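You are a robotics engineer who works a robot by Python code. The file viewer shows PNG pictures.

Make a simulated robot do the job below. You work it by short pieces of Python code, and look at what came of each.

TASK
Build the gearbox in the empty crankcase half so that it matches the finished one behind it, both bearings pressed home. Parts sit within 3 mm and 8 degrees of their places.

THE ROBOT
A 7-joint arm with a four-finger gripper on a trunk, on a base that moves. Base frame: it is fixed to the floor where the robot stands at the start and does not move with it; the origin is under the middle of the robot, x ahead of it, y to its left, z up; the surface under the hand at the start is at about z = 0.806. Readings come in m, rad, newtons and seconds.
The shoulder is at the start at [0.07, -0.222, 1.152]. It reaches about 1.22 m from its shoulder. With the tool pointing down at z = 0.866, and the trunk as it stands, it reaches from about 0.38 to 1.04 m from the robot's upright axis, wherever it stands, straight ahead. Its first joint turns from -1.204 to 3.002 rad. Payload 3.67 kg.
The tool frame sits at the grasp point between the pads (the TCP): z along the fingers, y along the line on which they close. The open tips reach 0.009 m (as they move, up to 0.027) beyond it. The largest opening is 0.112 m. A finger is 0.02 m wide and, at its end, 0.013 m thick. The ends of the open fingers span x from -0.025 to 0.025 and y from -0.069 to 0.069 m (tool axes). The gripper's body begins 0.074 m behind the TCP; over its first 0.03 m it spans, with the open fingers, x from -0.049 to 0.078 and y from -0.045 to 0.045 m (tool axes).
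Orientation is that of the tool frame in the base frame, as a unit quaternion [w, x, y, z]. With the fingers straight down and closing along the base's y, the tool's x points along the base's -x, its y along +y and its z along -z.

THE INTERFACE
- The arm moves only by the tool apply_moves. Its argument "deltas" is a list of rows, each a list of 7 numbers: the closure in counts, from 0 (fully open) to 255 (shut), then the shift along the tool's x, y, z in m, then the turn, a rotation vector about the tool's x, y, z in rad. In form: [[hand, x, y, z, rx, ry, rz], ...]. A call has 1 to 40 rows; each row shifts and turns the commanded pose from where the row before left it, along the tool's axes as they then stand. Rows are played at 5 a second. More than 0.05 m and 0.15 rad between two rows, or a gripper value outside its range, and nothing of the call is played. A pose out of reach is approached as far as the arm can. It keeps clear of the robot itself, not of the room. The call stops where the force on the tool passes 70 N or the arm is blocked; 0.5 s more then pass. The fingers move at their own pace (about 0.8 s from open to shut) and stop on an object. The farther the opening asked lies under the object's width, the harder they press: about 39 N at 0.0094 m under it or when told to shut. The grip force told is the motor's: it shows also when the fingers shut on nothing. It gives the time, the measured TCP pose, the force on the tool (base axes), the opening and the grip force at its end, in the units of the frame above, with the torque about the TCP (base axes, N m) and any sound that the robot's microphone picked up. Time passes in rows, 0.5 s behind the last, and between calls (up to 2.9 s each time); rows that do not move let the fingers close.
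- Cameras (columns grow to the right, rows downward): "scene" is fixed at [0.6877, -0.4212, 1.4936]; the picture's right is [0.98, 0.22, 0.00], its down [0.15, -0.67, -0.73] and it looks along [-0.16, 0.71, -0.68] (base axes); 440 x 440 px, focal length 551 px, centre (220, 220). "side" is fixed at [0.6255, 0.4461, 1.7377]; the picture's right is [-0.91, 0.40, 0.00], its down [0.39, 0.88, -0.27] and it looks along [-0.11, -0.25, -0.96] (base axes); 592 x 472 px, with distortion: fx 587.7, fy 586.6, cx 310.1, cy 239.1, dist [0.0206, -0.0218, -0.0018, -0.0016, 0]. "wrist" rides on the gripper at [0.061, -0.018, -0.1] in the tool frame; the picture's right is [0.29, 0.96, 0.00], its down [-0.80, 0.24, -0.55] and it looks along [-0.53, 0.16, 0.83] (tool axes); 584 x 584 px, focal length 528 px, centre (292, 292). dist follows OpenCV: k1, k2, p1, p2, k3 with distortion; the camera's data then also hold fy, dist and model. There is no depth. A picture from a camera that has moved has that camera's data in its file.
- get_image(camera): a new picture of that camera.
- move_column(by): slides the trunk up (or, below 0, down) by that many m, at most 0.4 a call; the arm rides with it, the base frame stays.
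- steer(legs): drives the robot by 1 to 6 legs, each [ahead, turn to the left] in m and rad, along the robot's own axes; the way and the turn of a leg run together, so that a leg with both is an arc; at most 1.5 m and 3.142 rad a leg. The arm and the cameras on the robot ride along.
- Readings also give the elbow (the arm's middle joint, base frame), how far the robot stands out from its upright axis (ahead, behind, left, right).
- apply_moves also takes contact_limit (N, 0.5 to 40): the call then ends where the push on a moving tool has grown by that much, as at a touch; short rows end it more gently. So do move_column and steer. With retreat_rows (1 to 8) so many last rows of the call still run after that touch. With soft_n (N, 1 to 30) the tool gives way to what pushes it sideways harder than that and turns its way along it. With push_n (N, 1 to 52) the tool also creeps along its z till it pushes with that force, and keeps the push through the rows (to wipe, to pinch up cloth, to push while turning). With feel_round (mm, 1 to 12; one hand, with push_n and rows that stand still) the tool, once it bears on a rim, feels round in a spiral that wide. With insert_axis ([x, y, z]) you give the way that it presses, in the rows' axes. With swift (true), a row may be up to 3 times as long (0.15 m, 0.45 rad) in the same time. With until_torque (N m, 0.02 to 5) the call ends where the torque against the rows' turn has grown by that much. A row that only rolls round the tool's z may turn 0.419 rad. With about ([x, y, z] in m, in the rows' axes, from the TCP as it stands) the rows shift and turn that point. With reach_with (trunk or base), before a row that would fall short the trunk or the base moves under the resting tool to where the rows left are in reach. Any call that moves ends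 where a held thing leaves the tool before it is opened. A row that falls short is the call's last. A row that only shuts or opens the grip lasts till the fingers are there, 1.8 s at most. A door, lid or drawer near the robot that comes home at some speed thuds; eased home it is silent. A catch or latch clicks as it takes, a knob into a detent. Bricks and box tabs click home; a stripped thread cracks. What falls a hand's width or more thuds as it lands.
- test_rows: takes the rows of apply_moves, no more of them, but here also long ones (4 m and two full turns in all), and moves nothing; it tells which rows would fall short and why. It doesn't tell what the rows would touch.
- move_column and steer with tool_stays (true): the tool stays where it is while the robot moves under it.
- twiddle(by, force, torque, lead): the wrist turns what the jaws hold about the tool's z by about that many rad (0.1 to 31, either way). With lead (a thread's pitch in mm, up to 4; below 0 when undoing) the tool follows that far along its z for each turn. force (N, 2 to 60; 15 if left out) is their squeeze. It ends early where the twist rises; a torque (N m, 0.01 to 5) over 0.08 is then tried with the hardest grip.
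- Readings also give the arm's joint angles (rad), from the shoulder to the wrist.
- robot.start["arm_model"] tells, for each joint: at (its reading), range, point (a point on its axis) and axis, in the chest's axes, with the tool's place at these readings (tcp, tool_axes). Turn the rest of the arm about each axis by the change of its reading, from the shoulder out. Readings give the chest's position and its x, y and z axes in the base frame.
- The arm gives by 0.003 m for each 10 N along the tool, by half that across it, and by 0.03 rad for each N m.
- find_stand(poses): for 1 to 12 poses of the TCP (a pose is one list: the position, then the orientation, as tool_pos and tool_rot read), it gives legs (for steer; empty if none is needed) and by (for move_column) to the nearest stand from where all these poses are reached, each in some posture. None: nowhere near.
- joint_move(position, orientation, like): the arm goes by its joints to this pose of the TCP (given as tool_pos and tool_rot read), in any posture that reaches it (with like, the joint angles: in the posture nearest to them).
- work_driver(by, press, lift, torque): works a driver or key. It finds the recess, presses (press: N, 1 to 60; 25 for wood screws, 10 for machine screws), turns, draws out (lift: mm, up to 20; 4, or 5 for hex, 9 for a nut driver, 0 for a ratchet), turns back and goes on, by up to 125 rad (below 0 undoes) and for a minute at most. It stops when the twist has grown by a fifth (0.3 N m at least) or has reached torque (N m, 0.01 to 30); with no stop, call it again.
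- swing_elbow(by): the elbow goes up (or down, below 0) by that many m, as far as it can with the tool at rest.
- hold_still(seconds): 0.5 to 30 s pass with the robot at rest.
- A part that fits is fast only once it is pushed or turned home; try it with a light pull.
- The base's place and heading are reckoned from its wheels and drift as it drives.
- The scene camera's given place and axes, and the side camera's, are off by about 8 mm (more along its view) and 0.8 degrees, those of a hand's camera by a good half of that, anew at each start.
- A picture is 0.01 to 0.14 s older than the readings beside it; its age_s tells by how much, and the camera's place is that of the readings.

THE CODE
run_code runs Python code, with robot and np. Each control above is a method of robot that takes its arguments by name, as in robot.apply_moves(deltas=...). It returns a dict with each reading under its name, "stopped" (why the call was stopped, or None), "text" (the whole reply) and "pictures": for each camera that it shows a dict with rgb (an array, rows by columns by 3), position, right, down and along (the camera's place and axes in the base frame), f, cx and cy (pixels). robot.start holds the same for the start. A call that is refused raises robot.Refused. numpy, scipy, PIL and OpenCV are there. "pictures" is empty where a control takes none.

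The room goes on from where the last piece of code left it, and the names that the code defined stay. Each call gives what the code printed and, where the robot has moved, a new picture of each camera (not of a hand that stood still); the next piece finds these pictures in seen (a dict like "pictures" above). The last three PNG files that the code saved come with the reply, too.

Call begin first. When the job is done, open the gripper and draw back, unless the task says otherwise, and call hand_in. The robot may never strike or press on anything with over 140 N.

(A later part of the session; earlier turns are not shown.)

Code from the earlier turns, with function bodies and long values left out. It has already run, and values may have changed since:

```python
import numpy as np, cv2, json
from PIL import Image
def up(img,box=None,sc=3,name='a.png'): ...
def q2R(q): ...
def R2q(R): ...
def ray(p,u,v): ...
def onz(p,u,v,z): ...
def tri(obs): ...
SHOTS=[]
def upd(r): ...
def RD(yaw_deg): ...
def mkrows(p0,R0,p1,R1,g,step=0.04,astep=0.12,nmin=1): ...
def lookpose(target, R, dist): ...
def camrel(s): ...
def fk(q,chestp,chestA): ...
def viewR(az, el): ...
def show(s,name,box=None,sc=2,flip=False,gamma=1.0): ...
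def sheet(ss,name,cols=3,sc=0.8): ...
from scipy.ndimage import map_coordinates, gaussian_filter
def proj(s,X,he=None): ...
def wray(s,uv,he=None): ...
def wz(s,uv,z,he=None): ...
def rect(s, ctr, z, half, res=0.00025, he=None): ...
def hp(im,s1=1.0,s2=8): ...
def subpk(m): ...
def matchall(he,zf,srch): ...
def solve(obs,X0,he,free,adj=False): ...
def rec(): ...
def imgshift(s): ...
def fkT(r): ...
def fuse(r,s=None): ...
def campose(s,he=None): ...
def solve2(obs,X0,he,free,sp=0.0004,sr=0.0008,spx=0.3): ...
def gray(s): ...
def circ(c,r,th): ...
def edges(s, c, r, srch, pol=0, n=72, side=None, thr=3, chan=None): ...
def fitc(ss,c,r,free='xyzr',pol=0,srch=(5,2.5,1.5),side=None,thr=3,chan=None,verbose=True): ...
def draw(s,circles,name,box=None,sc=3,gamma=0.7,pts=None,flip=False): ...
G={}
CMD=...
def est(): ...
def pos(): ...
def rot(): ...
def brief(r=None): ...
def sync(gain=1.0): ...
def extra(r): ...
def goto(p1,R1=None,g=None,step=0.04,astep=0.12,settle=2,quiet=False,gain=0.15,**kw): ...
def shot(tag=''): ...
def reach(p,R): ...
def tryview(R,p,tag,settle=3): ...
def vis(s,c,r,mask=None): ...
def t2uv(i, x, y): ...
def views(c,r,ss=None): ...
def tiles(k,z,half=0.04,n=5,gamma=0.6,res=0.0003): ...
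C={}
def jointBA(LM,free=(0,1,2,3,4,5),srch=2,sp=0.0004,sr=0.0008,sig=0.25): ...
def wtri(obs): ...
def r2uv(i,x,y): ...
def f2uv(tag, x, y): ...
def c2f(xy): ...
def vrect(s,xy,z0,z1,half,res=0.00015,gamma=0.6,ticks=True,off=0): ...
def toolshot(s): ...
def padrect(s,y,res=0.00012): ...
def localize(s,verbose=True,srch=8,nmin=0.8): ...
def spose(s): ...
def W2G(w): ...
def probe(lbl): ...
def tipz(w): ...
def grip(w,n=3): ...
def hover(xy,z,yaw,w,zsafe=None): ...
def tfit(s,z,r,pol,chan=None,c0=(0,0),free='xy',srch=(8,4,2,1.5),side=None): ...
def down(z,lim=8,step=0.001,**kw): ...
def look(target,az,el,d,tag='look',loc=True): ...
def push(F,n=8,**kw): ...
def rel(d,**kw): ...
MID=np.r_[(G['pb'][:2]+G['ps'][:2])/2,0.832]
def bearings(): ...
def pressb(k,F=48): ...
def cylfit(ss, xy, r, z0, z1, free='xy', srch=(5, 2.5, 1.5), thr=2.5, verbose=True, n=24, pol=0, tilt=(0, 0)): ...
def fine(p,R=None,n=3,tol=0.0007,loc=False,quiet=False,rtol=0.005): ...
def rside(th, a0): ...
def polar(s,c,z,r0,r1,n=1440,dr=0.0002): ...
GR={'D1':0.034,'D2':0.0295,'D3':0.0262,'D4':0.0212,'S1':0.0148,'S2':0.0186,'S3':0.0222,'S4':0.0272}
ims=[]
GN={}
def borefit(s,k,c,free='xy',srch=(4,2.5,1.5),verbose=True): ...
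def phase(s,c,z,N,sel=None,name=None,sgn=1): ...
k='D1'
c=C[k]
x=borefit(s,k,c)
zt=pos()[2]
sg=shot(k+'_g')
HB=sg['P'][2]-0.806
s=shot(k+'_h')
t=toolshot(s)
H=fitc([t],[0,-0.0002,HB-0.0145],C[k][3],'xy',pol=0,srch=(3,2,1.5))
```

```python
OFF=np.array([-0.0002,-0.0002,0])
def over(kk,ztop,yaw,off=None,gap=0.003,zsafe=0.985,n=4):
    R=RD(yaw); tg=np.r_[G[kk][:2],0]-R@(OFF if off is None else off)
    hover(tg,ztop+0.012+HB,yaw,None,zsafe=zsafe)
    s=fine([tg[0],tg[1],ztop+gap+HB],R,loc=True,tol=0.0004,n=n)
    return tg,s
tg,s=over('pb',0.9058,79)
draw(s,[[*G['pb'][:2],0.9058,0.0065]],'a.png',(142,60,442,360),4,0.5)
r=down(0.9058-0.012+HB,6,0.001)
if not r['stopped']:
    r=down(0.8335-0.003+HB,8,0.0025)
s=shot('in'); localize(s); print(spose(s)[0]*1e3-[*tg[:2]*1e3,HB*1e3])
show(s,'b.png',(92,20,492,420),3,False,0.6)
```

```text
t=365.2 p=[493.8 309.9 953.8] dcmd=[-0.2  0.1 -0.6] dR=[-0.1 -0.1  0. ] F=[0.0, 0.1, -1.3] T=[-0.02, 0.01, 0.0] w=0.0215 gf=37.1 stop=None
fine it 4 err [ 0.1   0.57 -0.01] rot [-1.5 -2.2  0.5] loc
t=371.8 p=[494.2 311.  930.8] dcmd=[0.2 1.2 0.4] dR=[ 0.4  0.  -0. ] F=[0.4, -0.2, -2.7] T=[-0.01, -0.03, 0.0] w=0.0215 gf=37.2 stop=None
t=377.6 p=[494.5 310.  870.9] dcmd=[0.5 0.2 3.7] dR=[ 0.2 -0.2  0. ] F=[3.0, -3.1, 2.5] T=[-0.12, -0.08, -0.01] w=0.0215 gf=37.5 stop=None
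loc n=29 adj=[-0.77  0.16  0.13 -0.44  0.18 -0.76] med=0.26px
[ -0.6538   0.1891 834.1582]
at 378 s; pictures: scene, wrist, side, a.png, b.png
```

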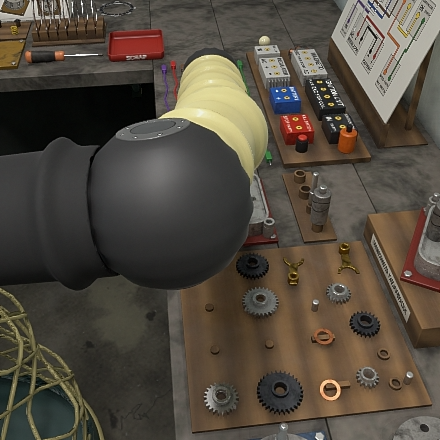

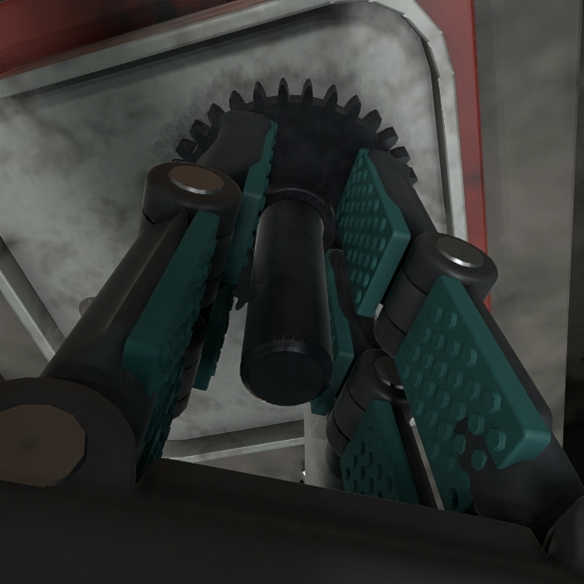

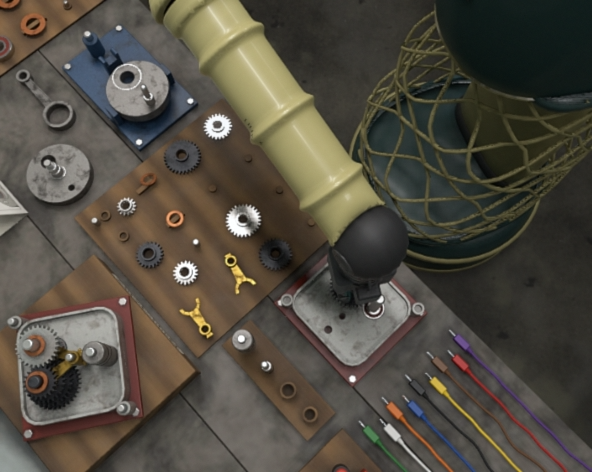

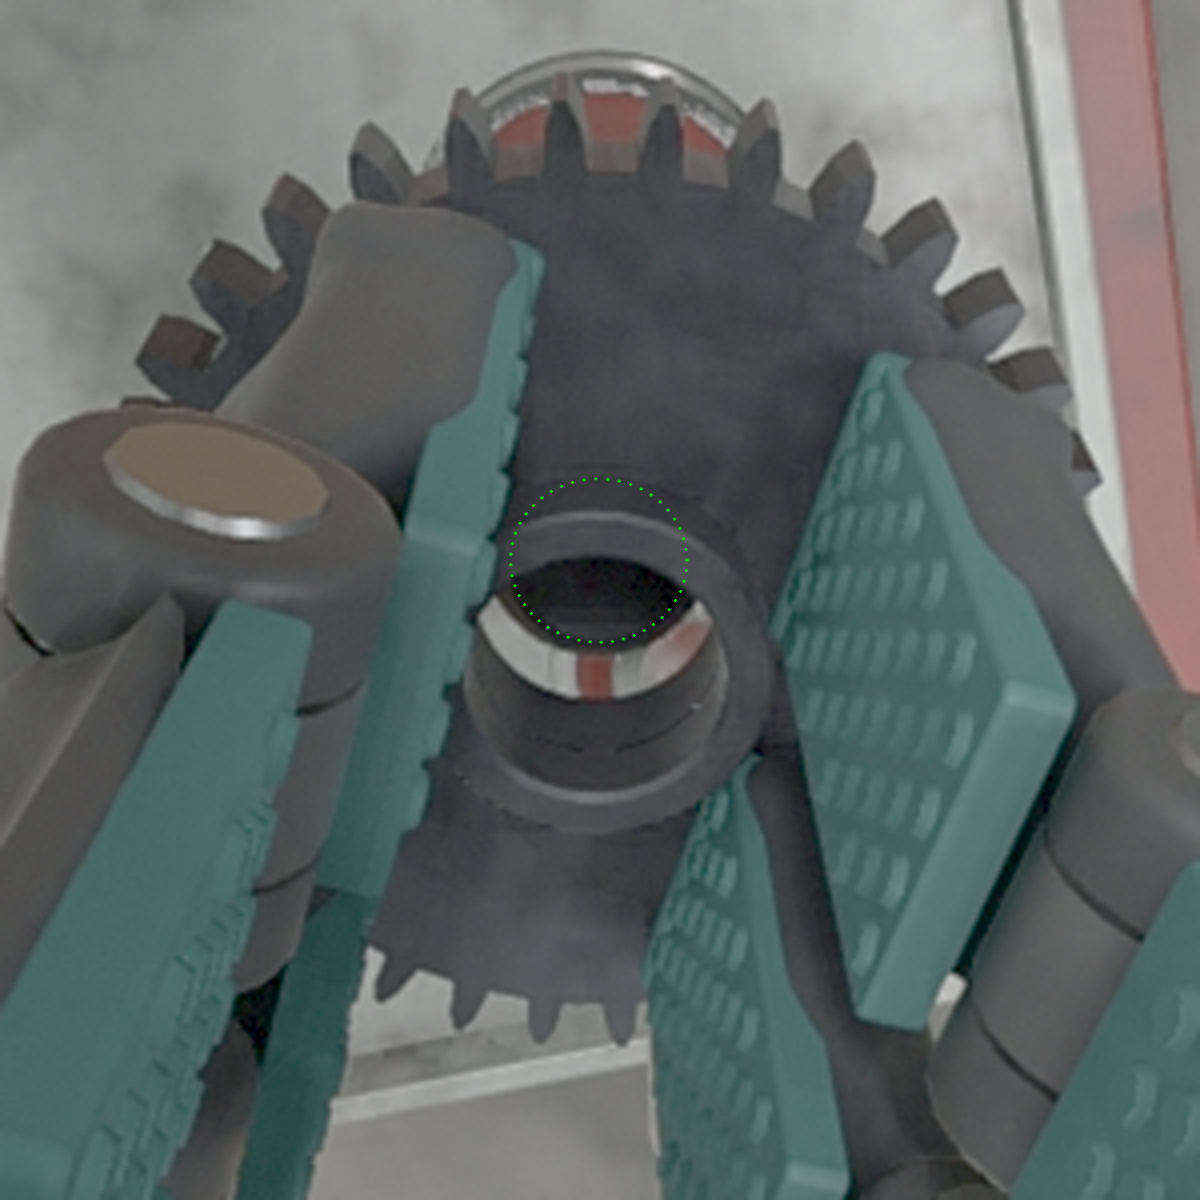

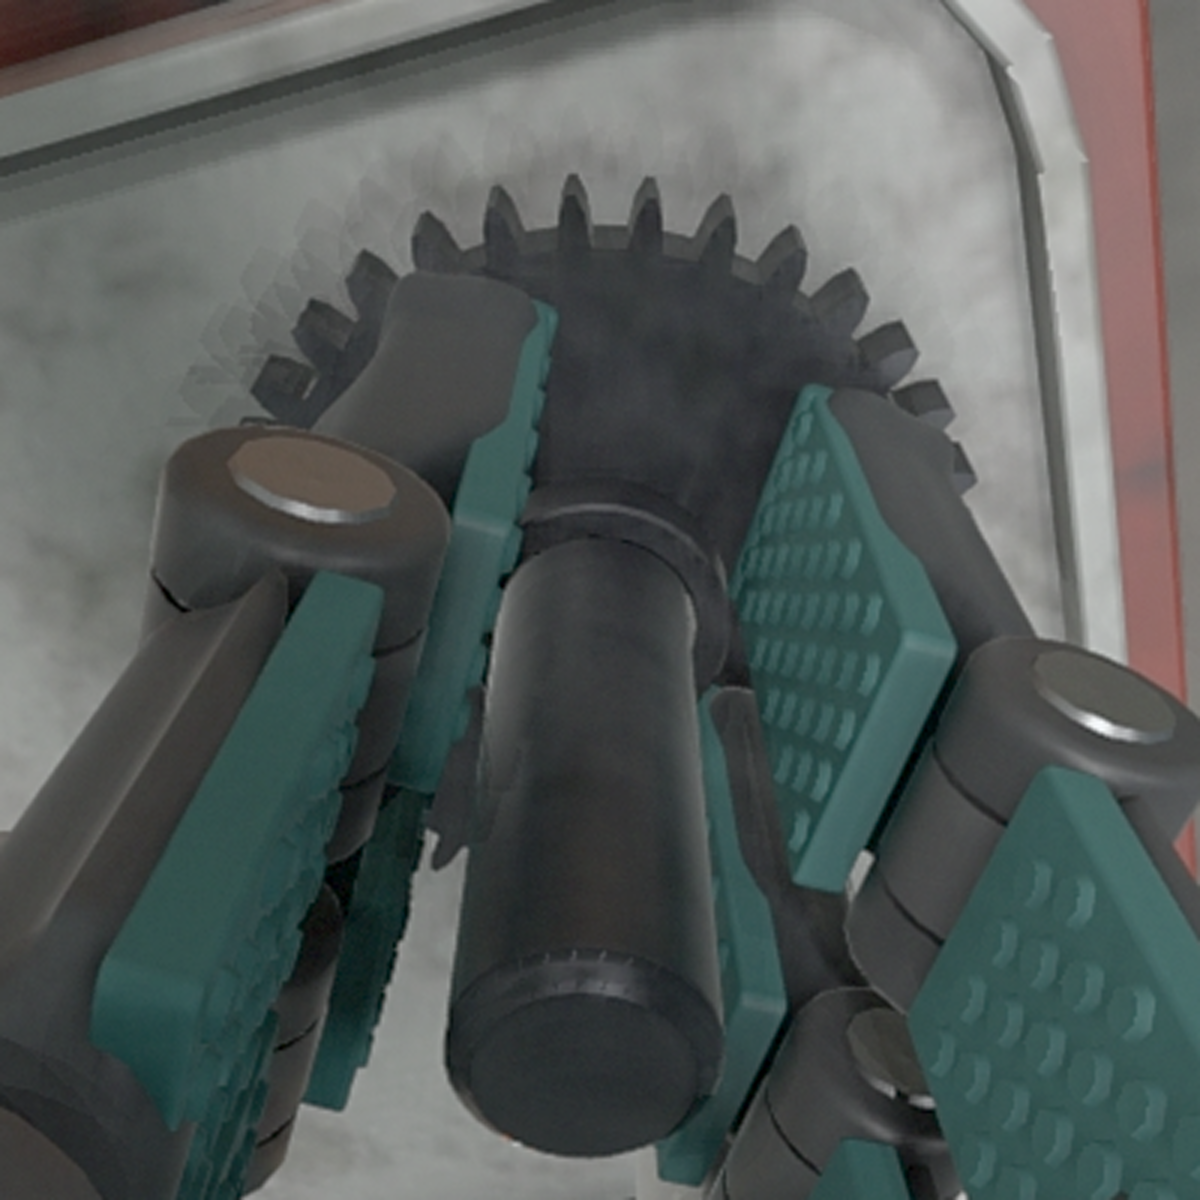

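```python
def release(w=0.030,z=0.965):
    p=pos(); 
    if p[2]-CMD['p'][2]>0.001: goto([*CMD['p'][:2],p[2]-0.0005],gain=0,quiet=True,settle=1)
    grip(w,3); sync(0.7)
    r=goto([*CMD['p'][:2],z],step=0.012,quiet=True,contact_limit=8,gain=0); 
    return r
release(); grip(0.112,1)
def lookd(zt):
    return look([*MID[:2],zt],79,18,0.24),look([*MID[:2],zt],110,45,0.27)
a,b=lookd(0.845)
def gearstate(k,kk,ss,zb):
    N=GN[k]
    x=fitc(ss,[*G[kk][:2],zb+0.009],N*1e-3-0.0027,'z',pol=0,srch=(2,1.5),verbose=False)
    out=[]
    for s in ss:
        ph,q,v=phase(s,G[kk],zb+0.009,N); out.append(v); print(k,'phase %.2f of %.2f q=%.2f'%(np.degrees(ph),360/N,q))
    return out
v=gearstate('D1','pb',[a,b],0.8338); Image.fromarray(np.vstack(v)).save('a.png')
draw(b,[[*G['pb'][:2],0.8338+0.009,0.0313],[*G['pb'][:2],0.8338+0.0145,0.0113]],'b.png',(142,100,442,400),4,0.6,flip=True)
```

```text
t=379.4 p=[493.  310.5 871.5] dcmd=[-1.   0.7  1.2] dR=[ 0.1  0.3 -0.1] F=[0.1, 1.0, -1.1] T=[0.02, 0.01, 0.0] w=0.0299 gf=0.1 stop=None
t=385.3 p=[494.8 309.7 965.4] dcmd=[ 1.5 -0.6  0.4] dR=[ 0.1  0.1 -0. ] F=[0.5, 0.2, 0.2] T=[-0.02, -0.01, -0.01] w=0.1116 gf=0.0 stop=None
loc n=119 adj=[ 0.46  0.16  0.02  0.05 -0.27 -0.21] med=0.11px
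loc n=119 adj=[-0.01 -0.17  0.27 -0.1   0.01 -0.11] med=0.06px
D1 phase 3.95 of 10.59 q=0.53
D1 phase 3.79 of 10.59 q=0.56
at 389 s; pictures: scene, wrist, side, a.png, b.png
```

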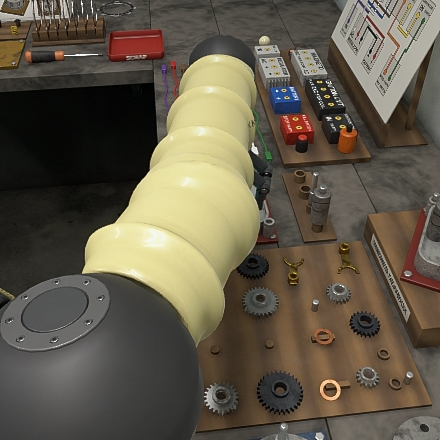

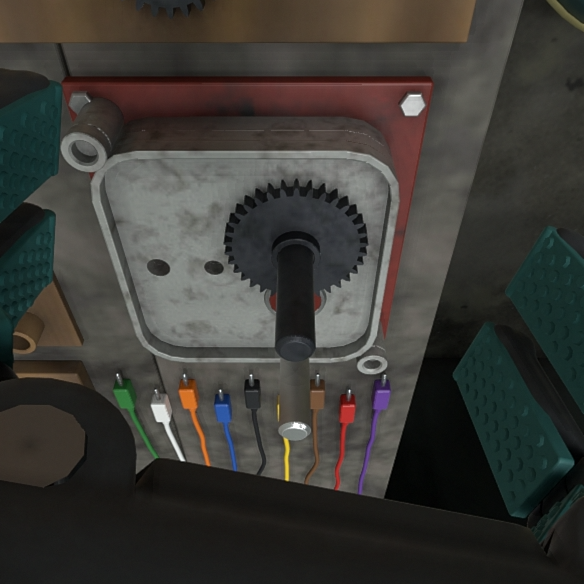

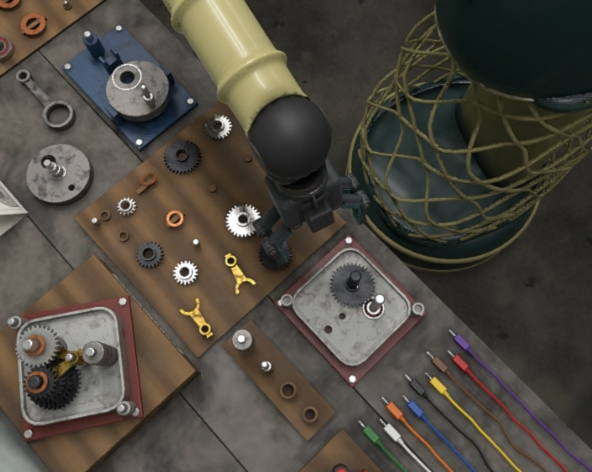

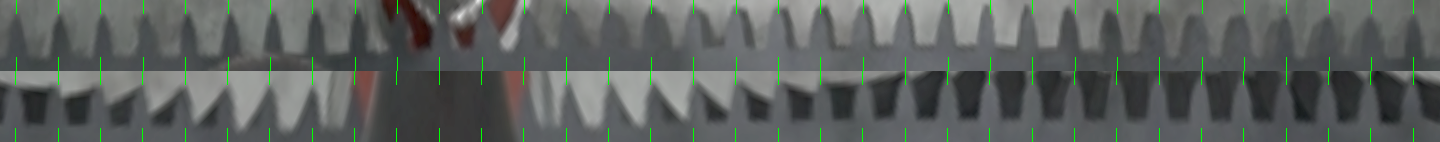

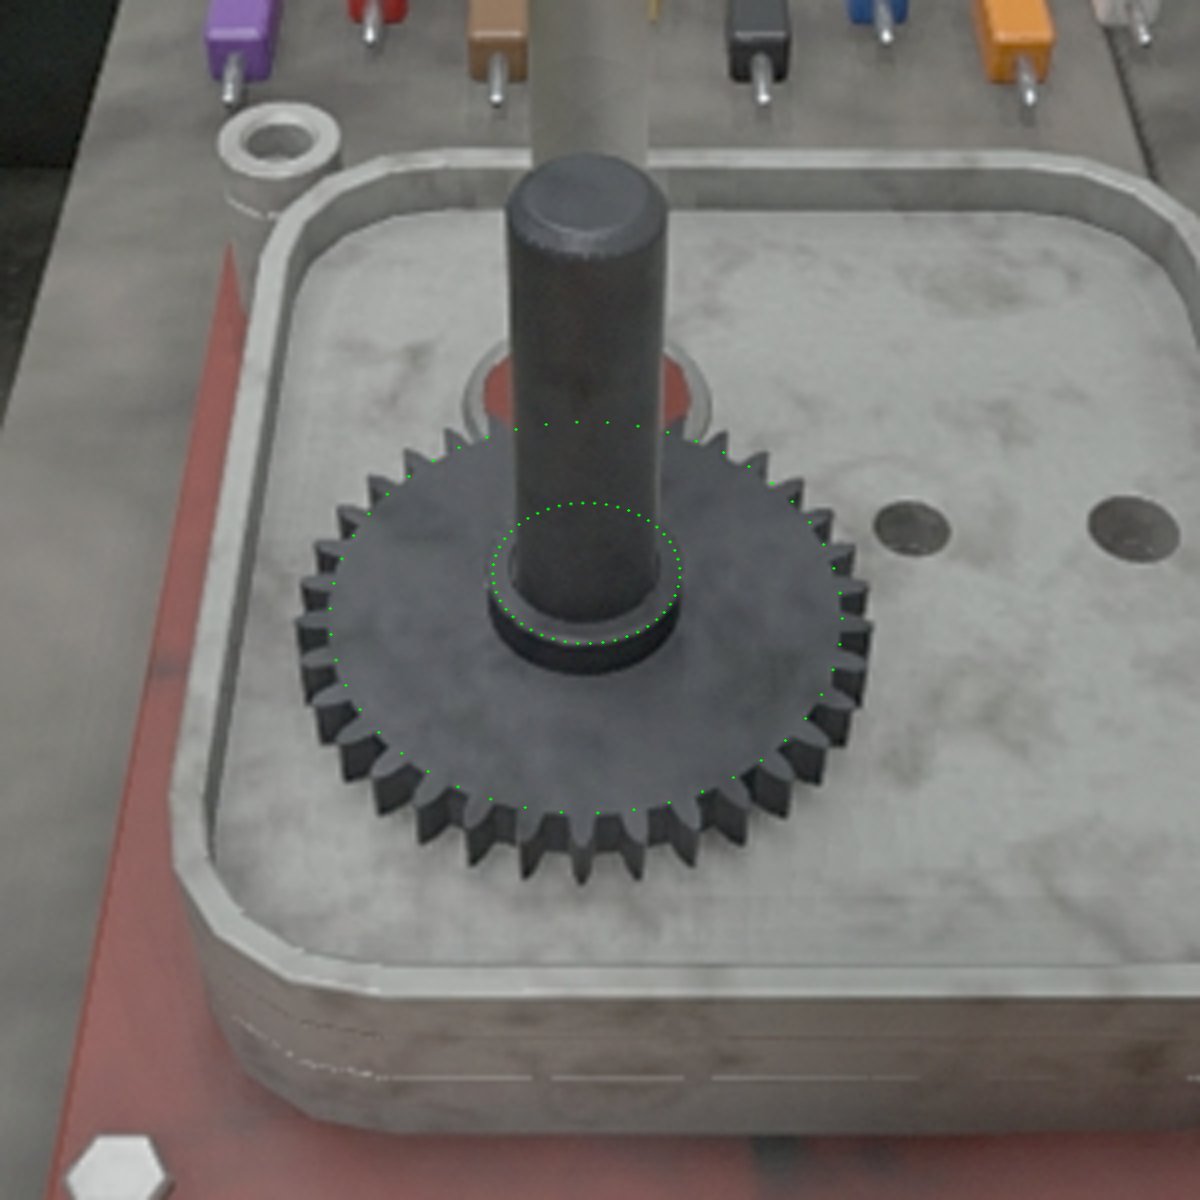

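```python
PHS={'D1':np.radians(3.87)}
def pickgear(k,yaw,zg=0.8423):
    global HB,OFF
    c=C[k]
    hover(c,0.862,yaw,0.031,zsafe=0.985)
    s=fine([c[0],c[1],0.851],RD(yaw),n=2)
    x=borefit(s,k,c,verbose=False); print('seen off',np.round((x-c)[:2]*1e3,2))
    r=down(zg,3,0.0015)
    s=fine([c[0],c[1],zg],RD(yaw),n=1,tol=0.001)
    r=grip(0.019,2); r=grip(0.009,3)
    sg=shot(k+'_g'); HB=sg['P'][2]-0.806; print('HB',HB)
    r=rel([0,0,0.012],step=0.003,contact_limit=12,quiet=True)
    r=rel([0,0,0.04],step=0.012)
    s=shot(k+'_h'); t=toolshot(s)
    H=fitc([t],[0,-0.0002,HB-0.0145],C[k][3],'xy',pol=0,srch=(3,2,1.5))
    draw(t,[H,[0,-0.0002,HB-0.009,GN[k]*1e-3-0.0027]],'a.png',(142,60,442,360),3,0.5)
    return s
def handphase(k,s,yaw):
    t=dict(s); t['R']=RD(yaw); t.pop('adj',None); N=GN[k]
    c=t['P']+t['R']@np.array([OFF[0],OFF[1],HB-0.009]); r=N*1e-3
    def sel(th):
        v=np.stack([np.cos(th),np.sin(th),0*th],-1)@t['R']*r
        return ((v[:,0]>0)&(v[:,1]>-0.004)&(v[:,1]<0.0095))|((v[:,0]<0)&(v[:,1]>-0.0015)&(v[:,1]<0.009)&(N>17))
    ph,q,v=phase(t,c,c[2],N,sel); print('hand phase %.2f at yaw %.1f, q=%.2f'%(np.degrees(ph),yaw,q)); Image.fromarray(np.vstack([v,v])).save('b.png')
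    return ph-np.radians(yaw)
ALPHA=np.arctan2(*(G['ps'][:2]-G['pb'][:2])[::-1])
def meshyaw(kD,kS,rel_,near):
    ND,NS=GN[kD],GN[kS]
    phS=(np.pi-ND*(PHS[kD]-ALPHA))/NS+ALPHA+np.pi
    y=np.degrees(phS-rel_); p=360/NS
    return near+((y-near+p/2)%p-p/2)
k='S1'; s=pickgear(k,125)
rl=handphase(k,s,125); yw=meshyaw('D1','S1',rl,125); print('yaw',yw)
```

```text
t=393.6 p=[778.7  41.6 861.1] dcmd=[ 0.5  1.9 -0.9] dR=[ 0.1  0.1 -0.3] F=[-0.3, 0.1, -0.5] T=[0.0, 0.03, 0.02] w=0.0306 gf=0.0 stop=None
fine it 2 err [ 0.76 -0.98  0.28] rot [1.4 3.1 3.9] 
seen off [ 0.31 -0.45]
t=396.9 p=[777.5  39.3 842.8] dcmd=[-0.8 -0.3  0.5] dR=[0.1 0.2 0.1] F=[-1.0, -0.4, 0.0] T=[-0.05, 0.0, 0.01] w=0.0306 gf=0.0 stop=None
fine it 0 err [-0.67 -0.54  0.46] rot [1.3 2.7 3.1] 
t=397.7 p=[777.1  39.3 841.9] dcmd=[-1.2 -0.4 -0.4] dR=[ 0.2 -0.4  0.3] F=[0.5, 0.0, 0.9] T=[0.0, -0.02, 0.04] w=0.0189 gf=0.1 stop=None
t=398.7 p=[777.7  39.4 843. ] dcmd=[-0.6 -0.2  0.7] dR=[ 0.3 -0.4  0.2] F=[0.8, -0.9, 0.2] T=[-0.01, 0.02, -0.04] w=0.0181 gf=28.1 stop=None
HB 0.03716581911832084
t=401.6 p=[777.6  37.5 895.1] dcmd=[-0.7 -2.2  0.8] dR=[ 0.2 -0.3  0.2] F=[0.3, -0.3, 0.2] T=[-0.02, 0.01, 0.0] w=0.0181 gf=28.9 stop=None
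circle [-0.5  -0.16 22.67  8.05] n 54 med 0.147
hand phase 6.64 at yaw 125.0, q=0.42
yaw 113.5411415315494
at 402 s; pictures: scene, wrist, side, a.png, b.png
```

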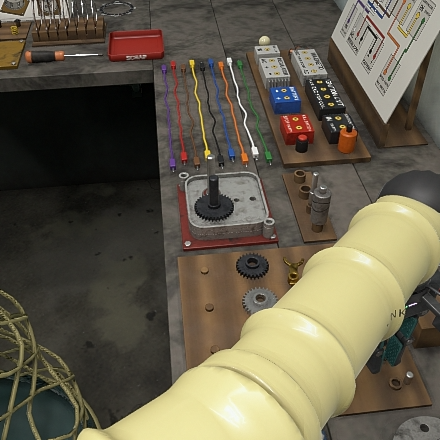

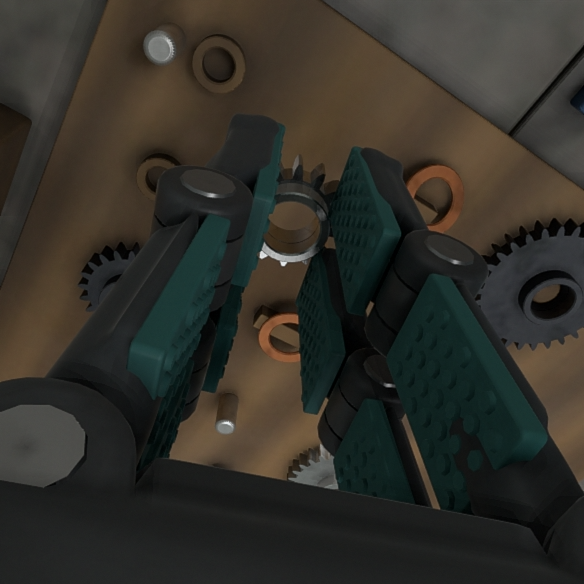

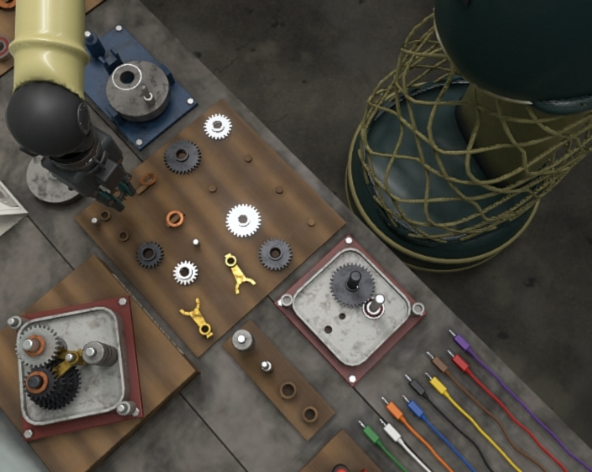

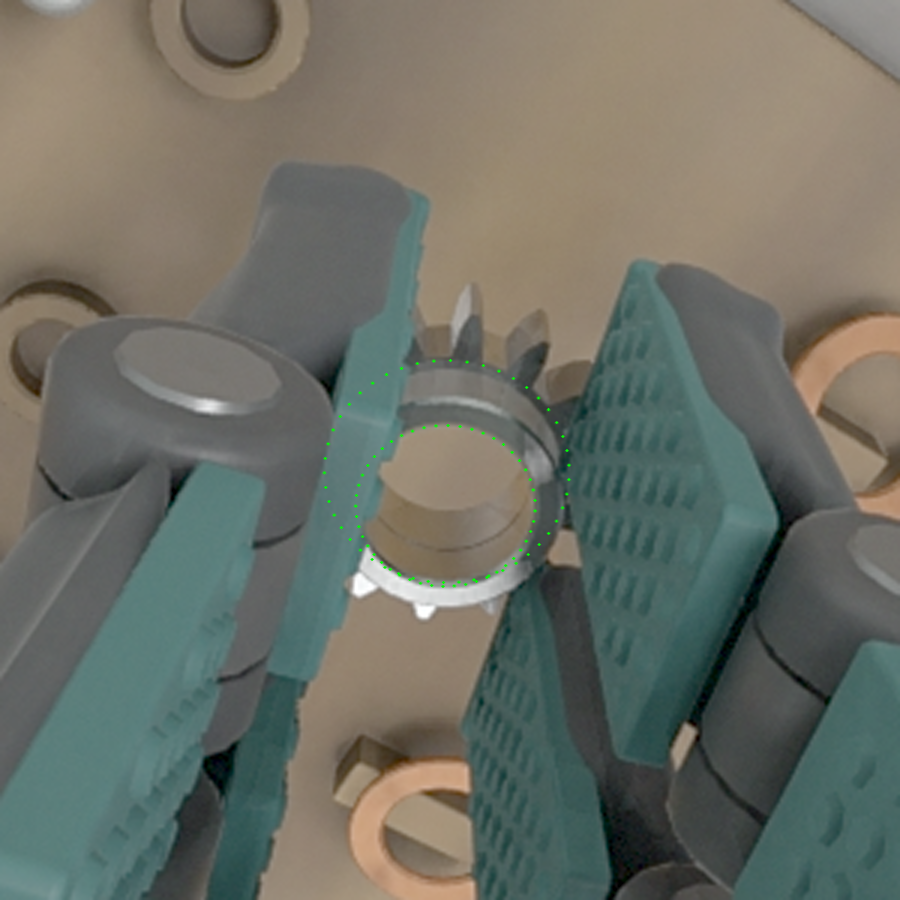

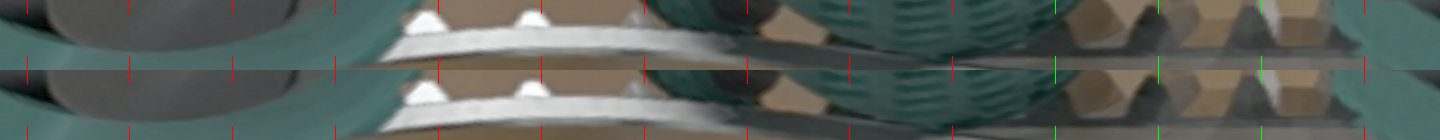

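```python
rl-=np.radians(2.5); yw=meshyaw('D1','S1',rl,122); print(yw)
def placegear(kk,ztop,zb,yaw):
    tg,s=over(kk,ztop,yaw)
    r=down(ztop-0.012+HB,6,0.001)
    if not r['stopped'] and CMD['p'][2]>zb+0.013+HB+0.002:
        r=down(zb+0.013+HB,8,0.0025)
    if not r['stopped']:
        s=fine([tg[0],tg[1],CMD['p'][2]],RD(yaw),loc=True,tol=0.0006,n=1)
        r=down(zb-0.003+HB,6,0.001)
    s=shot('in'); localize(s); e=spose(s)[0]*1e3-[*tg[:2]*1e3,HB*1e3]; print('xy err, bottom z',e)
    show(s,'b.png',(92,20,492,420),3,False,0.6)
    return e
e=placegear('ps',0.9156,0.8338,yw)
```

```text
116.0411415315494
t=406.2 p=[477.1 354.3 964.6] dcmd=[-0.6 -0.4 -0.2] dR=[ 0.1 -0.2  0.3] F=[-0.4, 0.5, -1.1] T=[0.0, 0.0, 0.01] w=0.0181 gf=28.4 stop=None
fine it 4 err [ 0.4  -0.76  0.18] rot [ 0.3 -0.2 -0.5] loc
t=413.2 p=[477.4 354.4 941.3] dcmd=[-0.3 -0.3  0.5] dR=[ 0.1 -0.1 -0. ] F=[0.8, 0.6, -0.6] T=[0.0, -0.02, 0.0] w=0.0181 gf=28.4 stop=None
t=418.4 p=[478.2 355.  883.7] dcmd=[ 0.5  0.3 -0.3] dR=[ 0.  -0.1 -0.1] F=[-0.3, 0.5, -0.1] T=[0.0, 0.03, 0.01] w=0.0181 gf=28.3 stop=None
fine it 1 err [ 0.29 -0.41  0.02] rot [ 0.7  0.3 -1.5] loc
t=423.4 p=[478.4 354.5 869.9] dcmd=[ 0.7 -0.2  0.4] dR=[-0.  -0.1 -0. ] F=[0.2, 0.0, 1.4] T=[0.03, -0.02, 0.03] w=0.0181 gf=28.4 stop=stopped in row 19: the force on the tool changed by as much as was asked; the commanded pose now lies on the row's line, as far along as the tool got
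loc n=22 adj=[-0.7   0.27  0.17  0.05 -0.02 -0.44] med=0.22px
xy err, bottom z [ -0.1617   0.0985 832.9985]
at 423 s; pictures: scene, wrist, side, b.png
```

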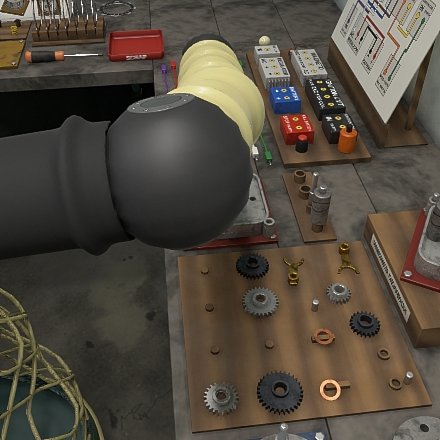

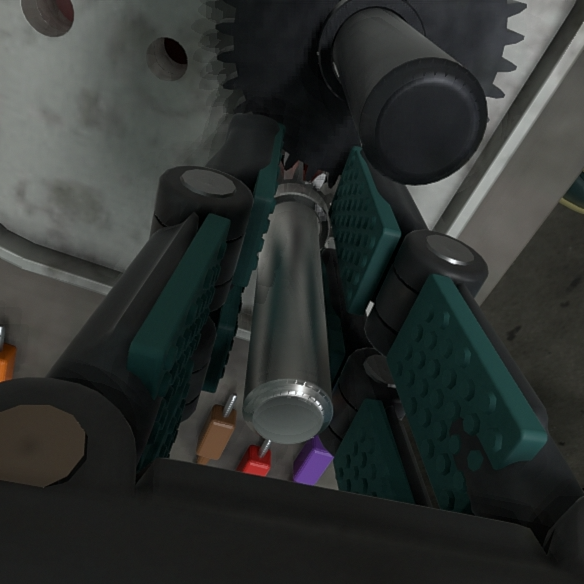

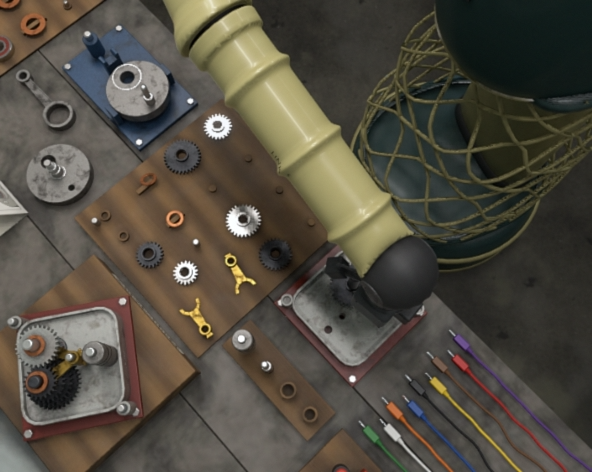

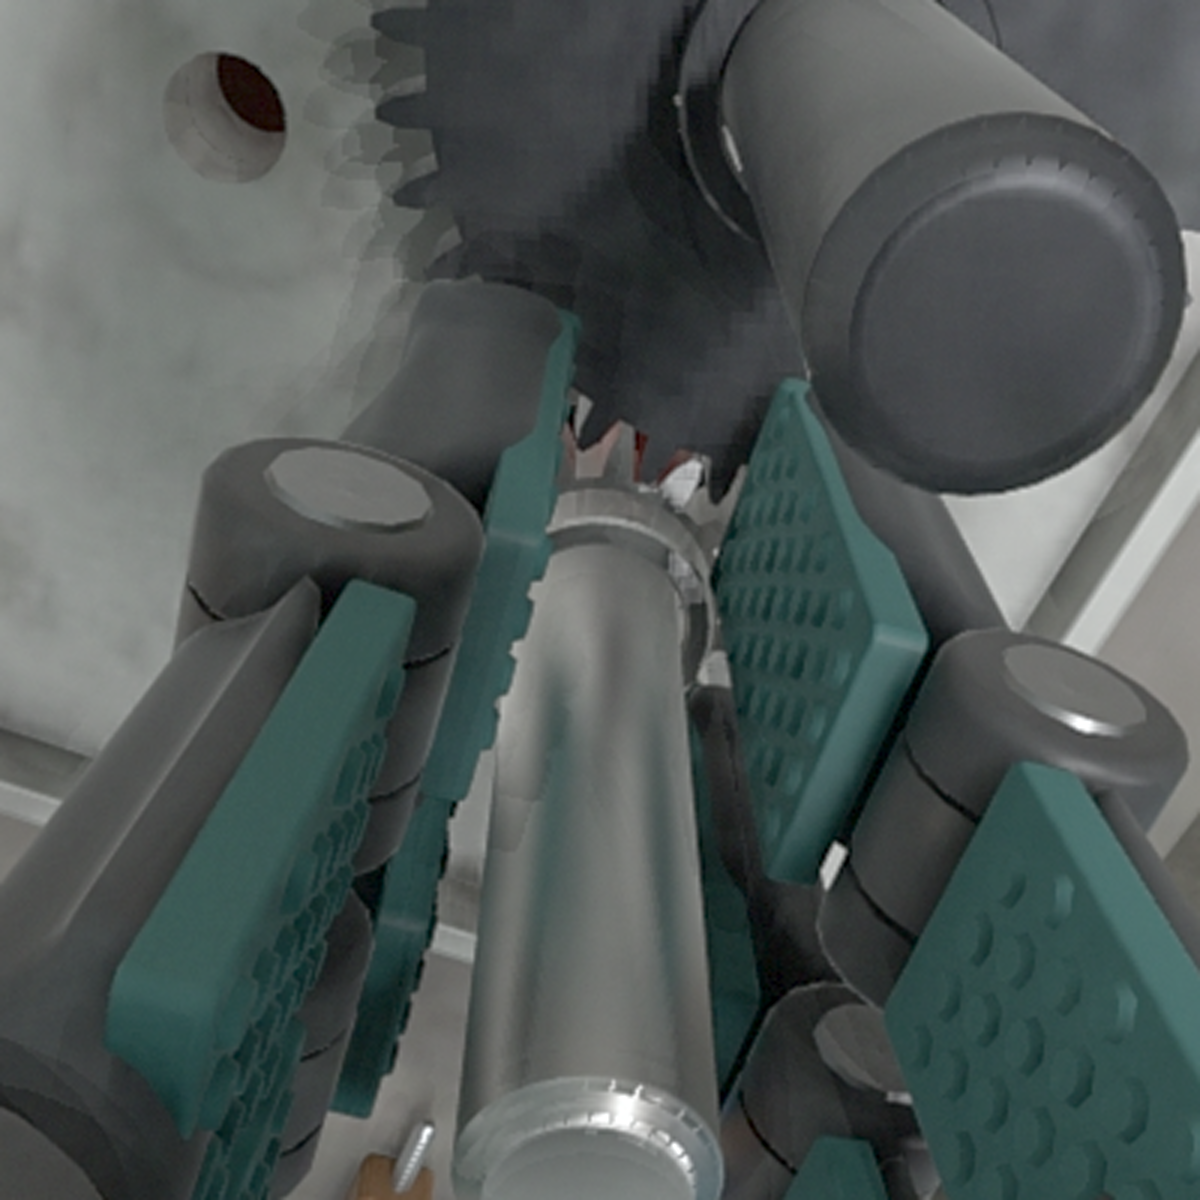

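```python
release()
k='D2'; s=pickgear(k,20)
e=placegear('pb',0.9058,0.8338+0.015,79)
```

```text
t=424.3 p=[478.  354.5 869.3] dcmd=[ 0.3 -0.2 -0.1] dR=[-0.  -0.1  0.1] F=[0.1, 0.5, -0.5] T=[0.02, 0.03, -0.02] w=0.0298 gf=0.1 stop=None
t=434.2 p=[663.9  -9.5 862.6] dcmd=[0.2 0.1 0.6] dR=[ 0.2 -0.2  0. ] F=[0.3, 0.8, -0.1] T=[0.01, 0.02, -0.02] w=0.0298 gf=0.2 stop=None
fine it 2 err [-0.96 -0.12  0.11] rot [ 2.9 -3.5  0.4] 
seen off [-0.09  0.2 ]
t=437.5 p=[663.5  -9.8 843.2] dcmd=[-0.2 -0.2  0.9] dR=[ 0.1 -0.2 -0. ] F=[0.3, 0.0, -1.2] T=[-0.01, 0.01, 0.02] w=0.0298 gf=0.0 stop=None
fine it 0 err [-0.13 -0.36  0.72] rot [ 2.7 -3.5  0.1] 
t=438.3 p=[663.3 -10.  842.9] dcmd=[-0.4 -0.4  0.6] dR=[-0.   0.3  0.1] F=[0.1, -0.4, -0.1] T=[-0.01, 0.02, 0.01] w=0.0217 gf=9.1 stop=None
t=439.3 p=[663.3 -10.2 843. ] dcmd=[-0.4 -0.6  0.7] dR=[-0.   0.4  0.1] F=[-0.8, -0.3, -0.6] T=[0.02, 0.01, -0.02] w=0.0217 gf=37.5 stop=None
HB 0.036858157542458136
t=442.2 p=[663.2 -11.2 895. ] dcmd=[-0.5 -1.6  0.7] dR=[0.1 0.4 0.2] F=[0.3, 0.4, -1.2] T=[-0.02, 0.02, 0.0] w=0.0217 gf=38.1 stop=None
circle [-0.18 -0.26 22.36  8.99] n 50 med 0.084
t=446.9 p=[493.6 310.3 953.7] dcmd=[-0.4  0.5 -1. ] dR=[-0.1  0.3 -0.3] F=[-0.5, 0.2, -1.7] T=[0.03, 0.01, 0.02] w=0.0217 gf=36.9 stop=None
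fine it 3 err [-0.24 -0.06 -0.09] rot [ 0.1  3.4 -3.1] loc
t=453.0 p=[494.  309.2 930.2] dcmd=[-0.  -0.6 -0.5] dR=[-0.1  0.1 -0.2] F=[-0.1, -0.4, -1.5] T=[0.05, 0.01, 0.0] w=0.0217 gf=37.8 stop=None
t=456.2 p=[492.7 309.  898.6] dcmd=[-1.3 -0.8 -0.1] dR=[ 0.   0.1 -0.2] F=[0.6, 0.5, -2.5] T=[-0.01, -0.01, -0.01] w=0.0217 gf=37.3 stop=None
fine it 0 err [-0.27 -0.25  0.55] rot [-0.4  1.9 -2.8] loc
t=460.5 p=[493.8 309.6 886.7] dcmd=[-0.2 -0.2  0. ] dR=[ 0.1  0.1 -0.2] F=[-0.8, -0.5, -1.5] T=[0.05, 0.0, 0.01] w=0.0217 gf=37.6 stop=stopped in row 19: the force on the tool changed by as much as was asked; the commanded pose now lies on the row's line, as far along as the tool got
loc n=33 adj=[-0.18 -0.17 -0.27 -0.82  0.11 -0.35] med=0.24px
xy err, bottom z [  0.0029  -0.3924 849.7588]
at 460 s; pictures: scene, wrist, side, a.png, b.png
```

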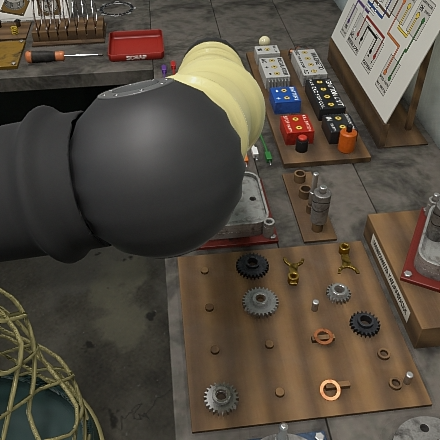

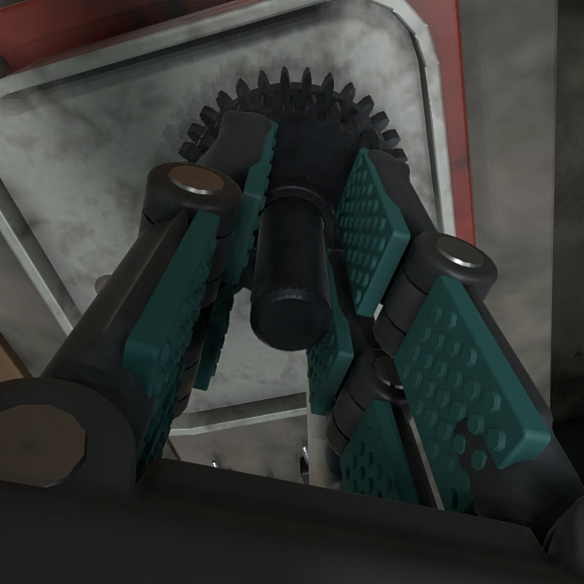

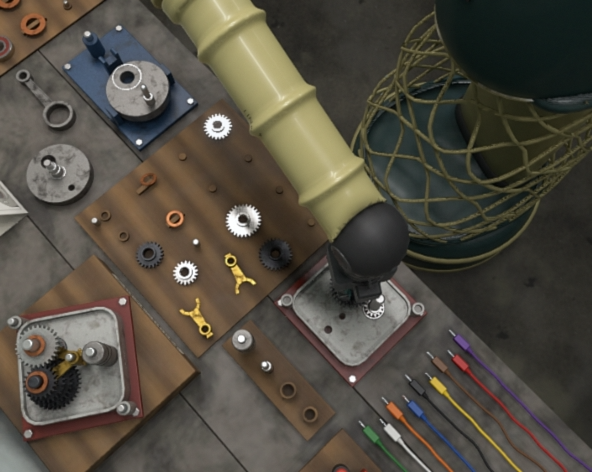

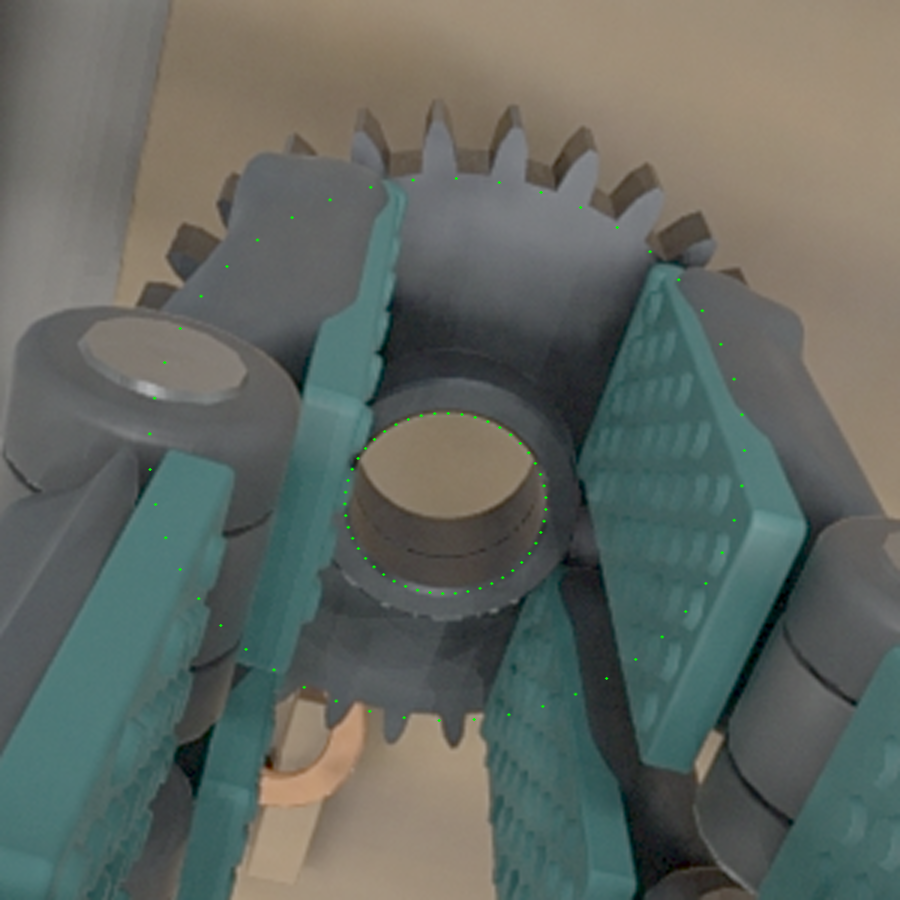

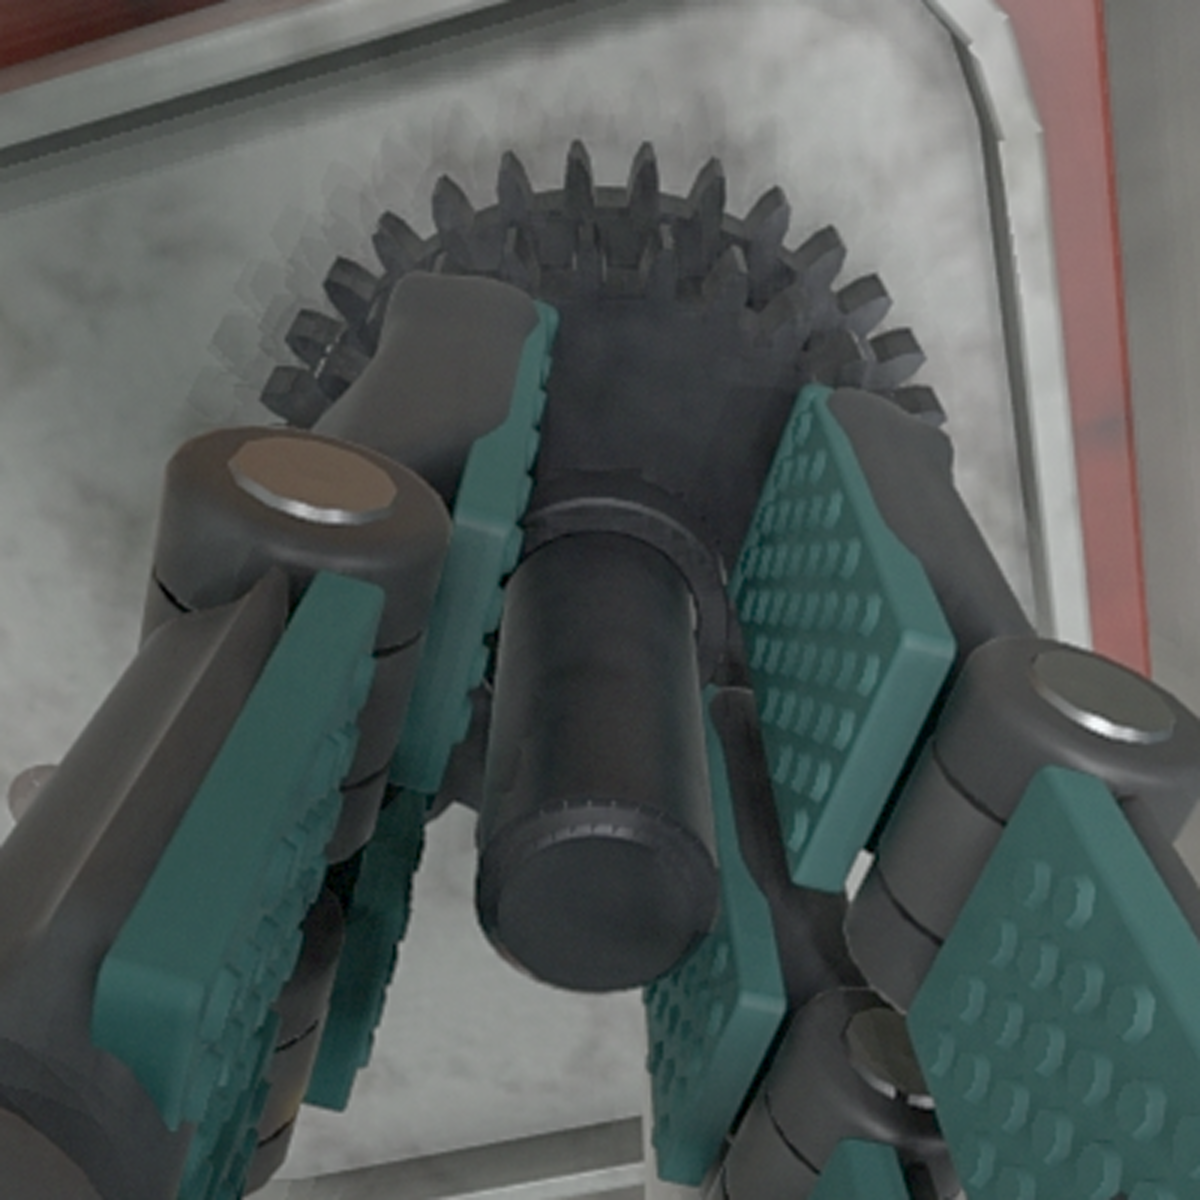

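```python
sh=[s_ for s_ in SHOTS if s_['tag']=='D2_h'][-1]
rlD=handphase('D2',sh,20); print('predicted',(np.degrees(rlD)+79)%12)
release(); grip(0.112,1)
def lookd(zt):
    return look([*MID[:2],zt],50,15,0.22),look([*MID[:2],zt],20,55,0.24)
a,b=lookd(0.86)
v=gearstate('D2','pb',[a,b],0.8488); Image.fromarray(np.vstack(v)).save('a.png')
draw(b,[[*G['pb'][:2],0.8488+0.009,0.0275],[*G['pb'][:2],0.8488+0.0145,0.0117],[*G['ps'][:2],0.8338+0.0145,0.0103]],'c.png',(142,100,442,400),4,0.6,flip=True)
```

```text
hand phase 1.46 at yaw 20.0, q=0.55
predicted 0.4598340486853658
t=461.4 p=[493.9 309.6 886.7] dcmd=[-0.1 -0.2 -0.1] dR=[ 0.1  0.1 -0.1] F=[0.6, 0.7, 0.1] T=[-0.02, -0.02, 0.03] w=0.0300 gf=0.2 stop=None
t=466.1 p=[493.5 309.2 965.1] dcmd=[-0.4 -0.4  0.1] dR=[-0.1  0.1 -0.1] F=[-0.2, -0.1, -0.1] T=[0.02, -0.02, -0.04] w=0.1119 gf=0.1 stop=None
loc n=105 adj=[ 0.78  0.58 -0.    0.25 -0.06 -1.06] med=0.11px
loc n=26 adj=[-0.03  0.75  0.35  0.15 -0.08  0.15] med=0.12px
D2 phase 0.82 of 12.00 q=0.63
D2 phase 1.22 of 12.00 q=0.28
at 471 s; pictures: scene, wrist, side, b.png, a.png, c.png
```

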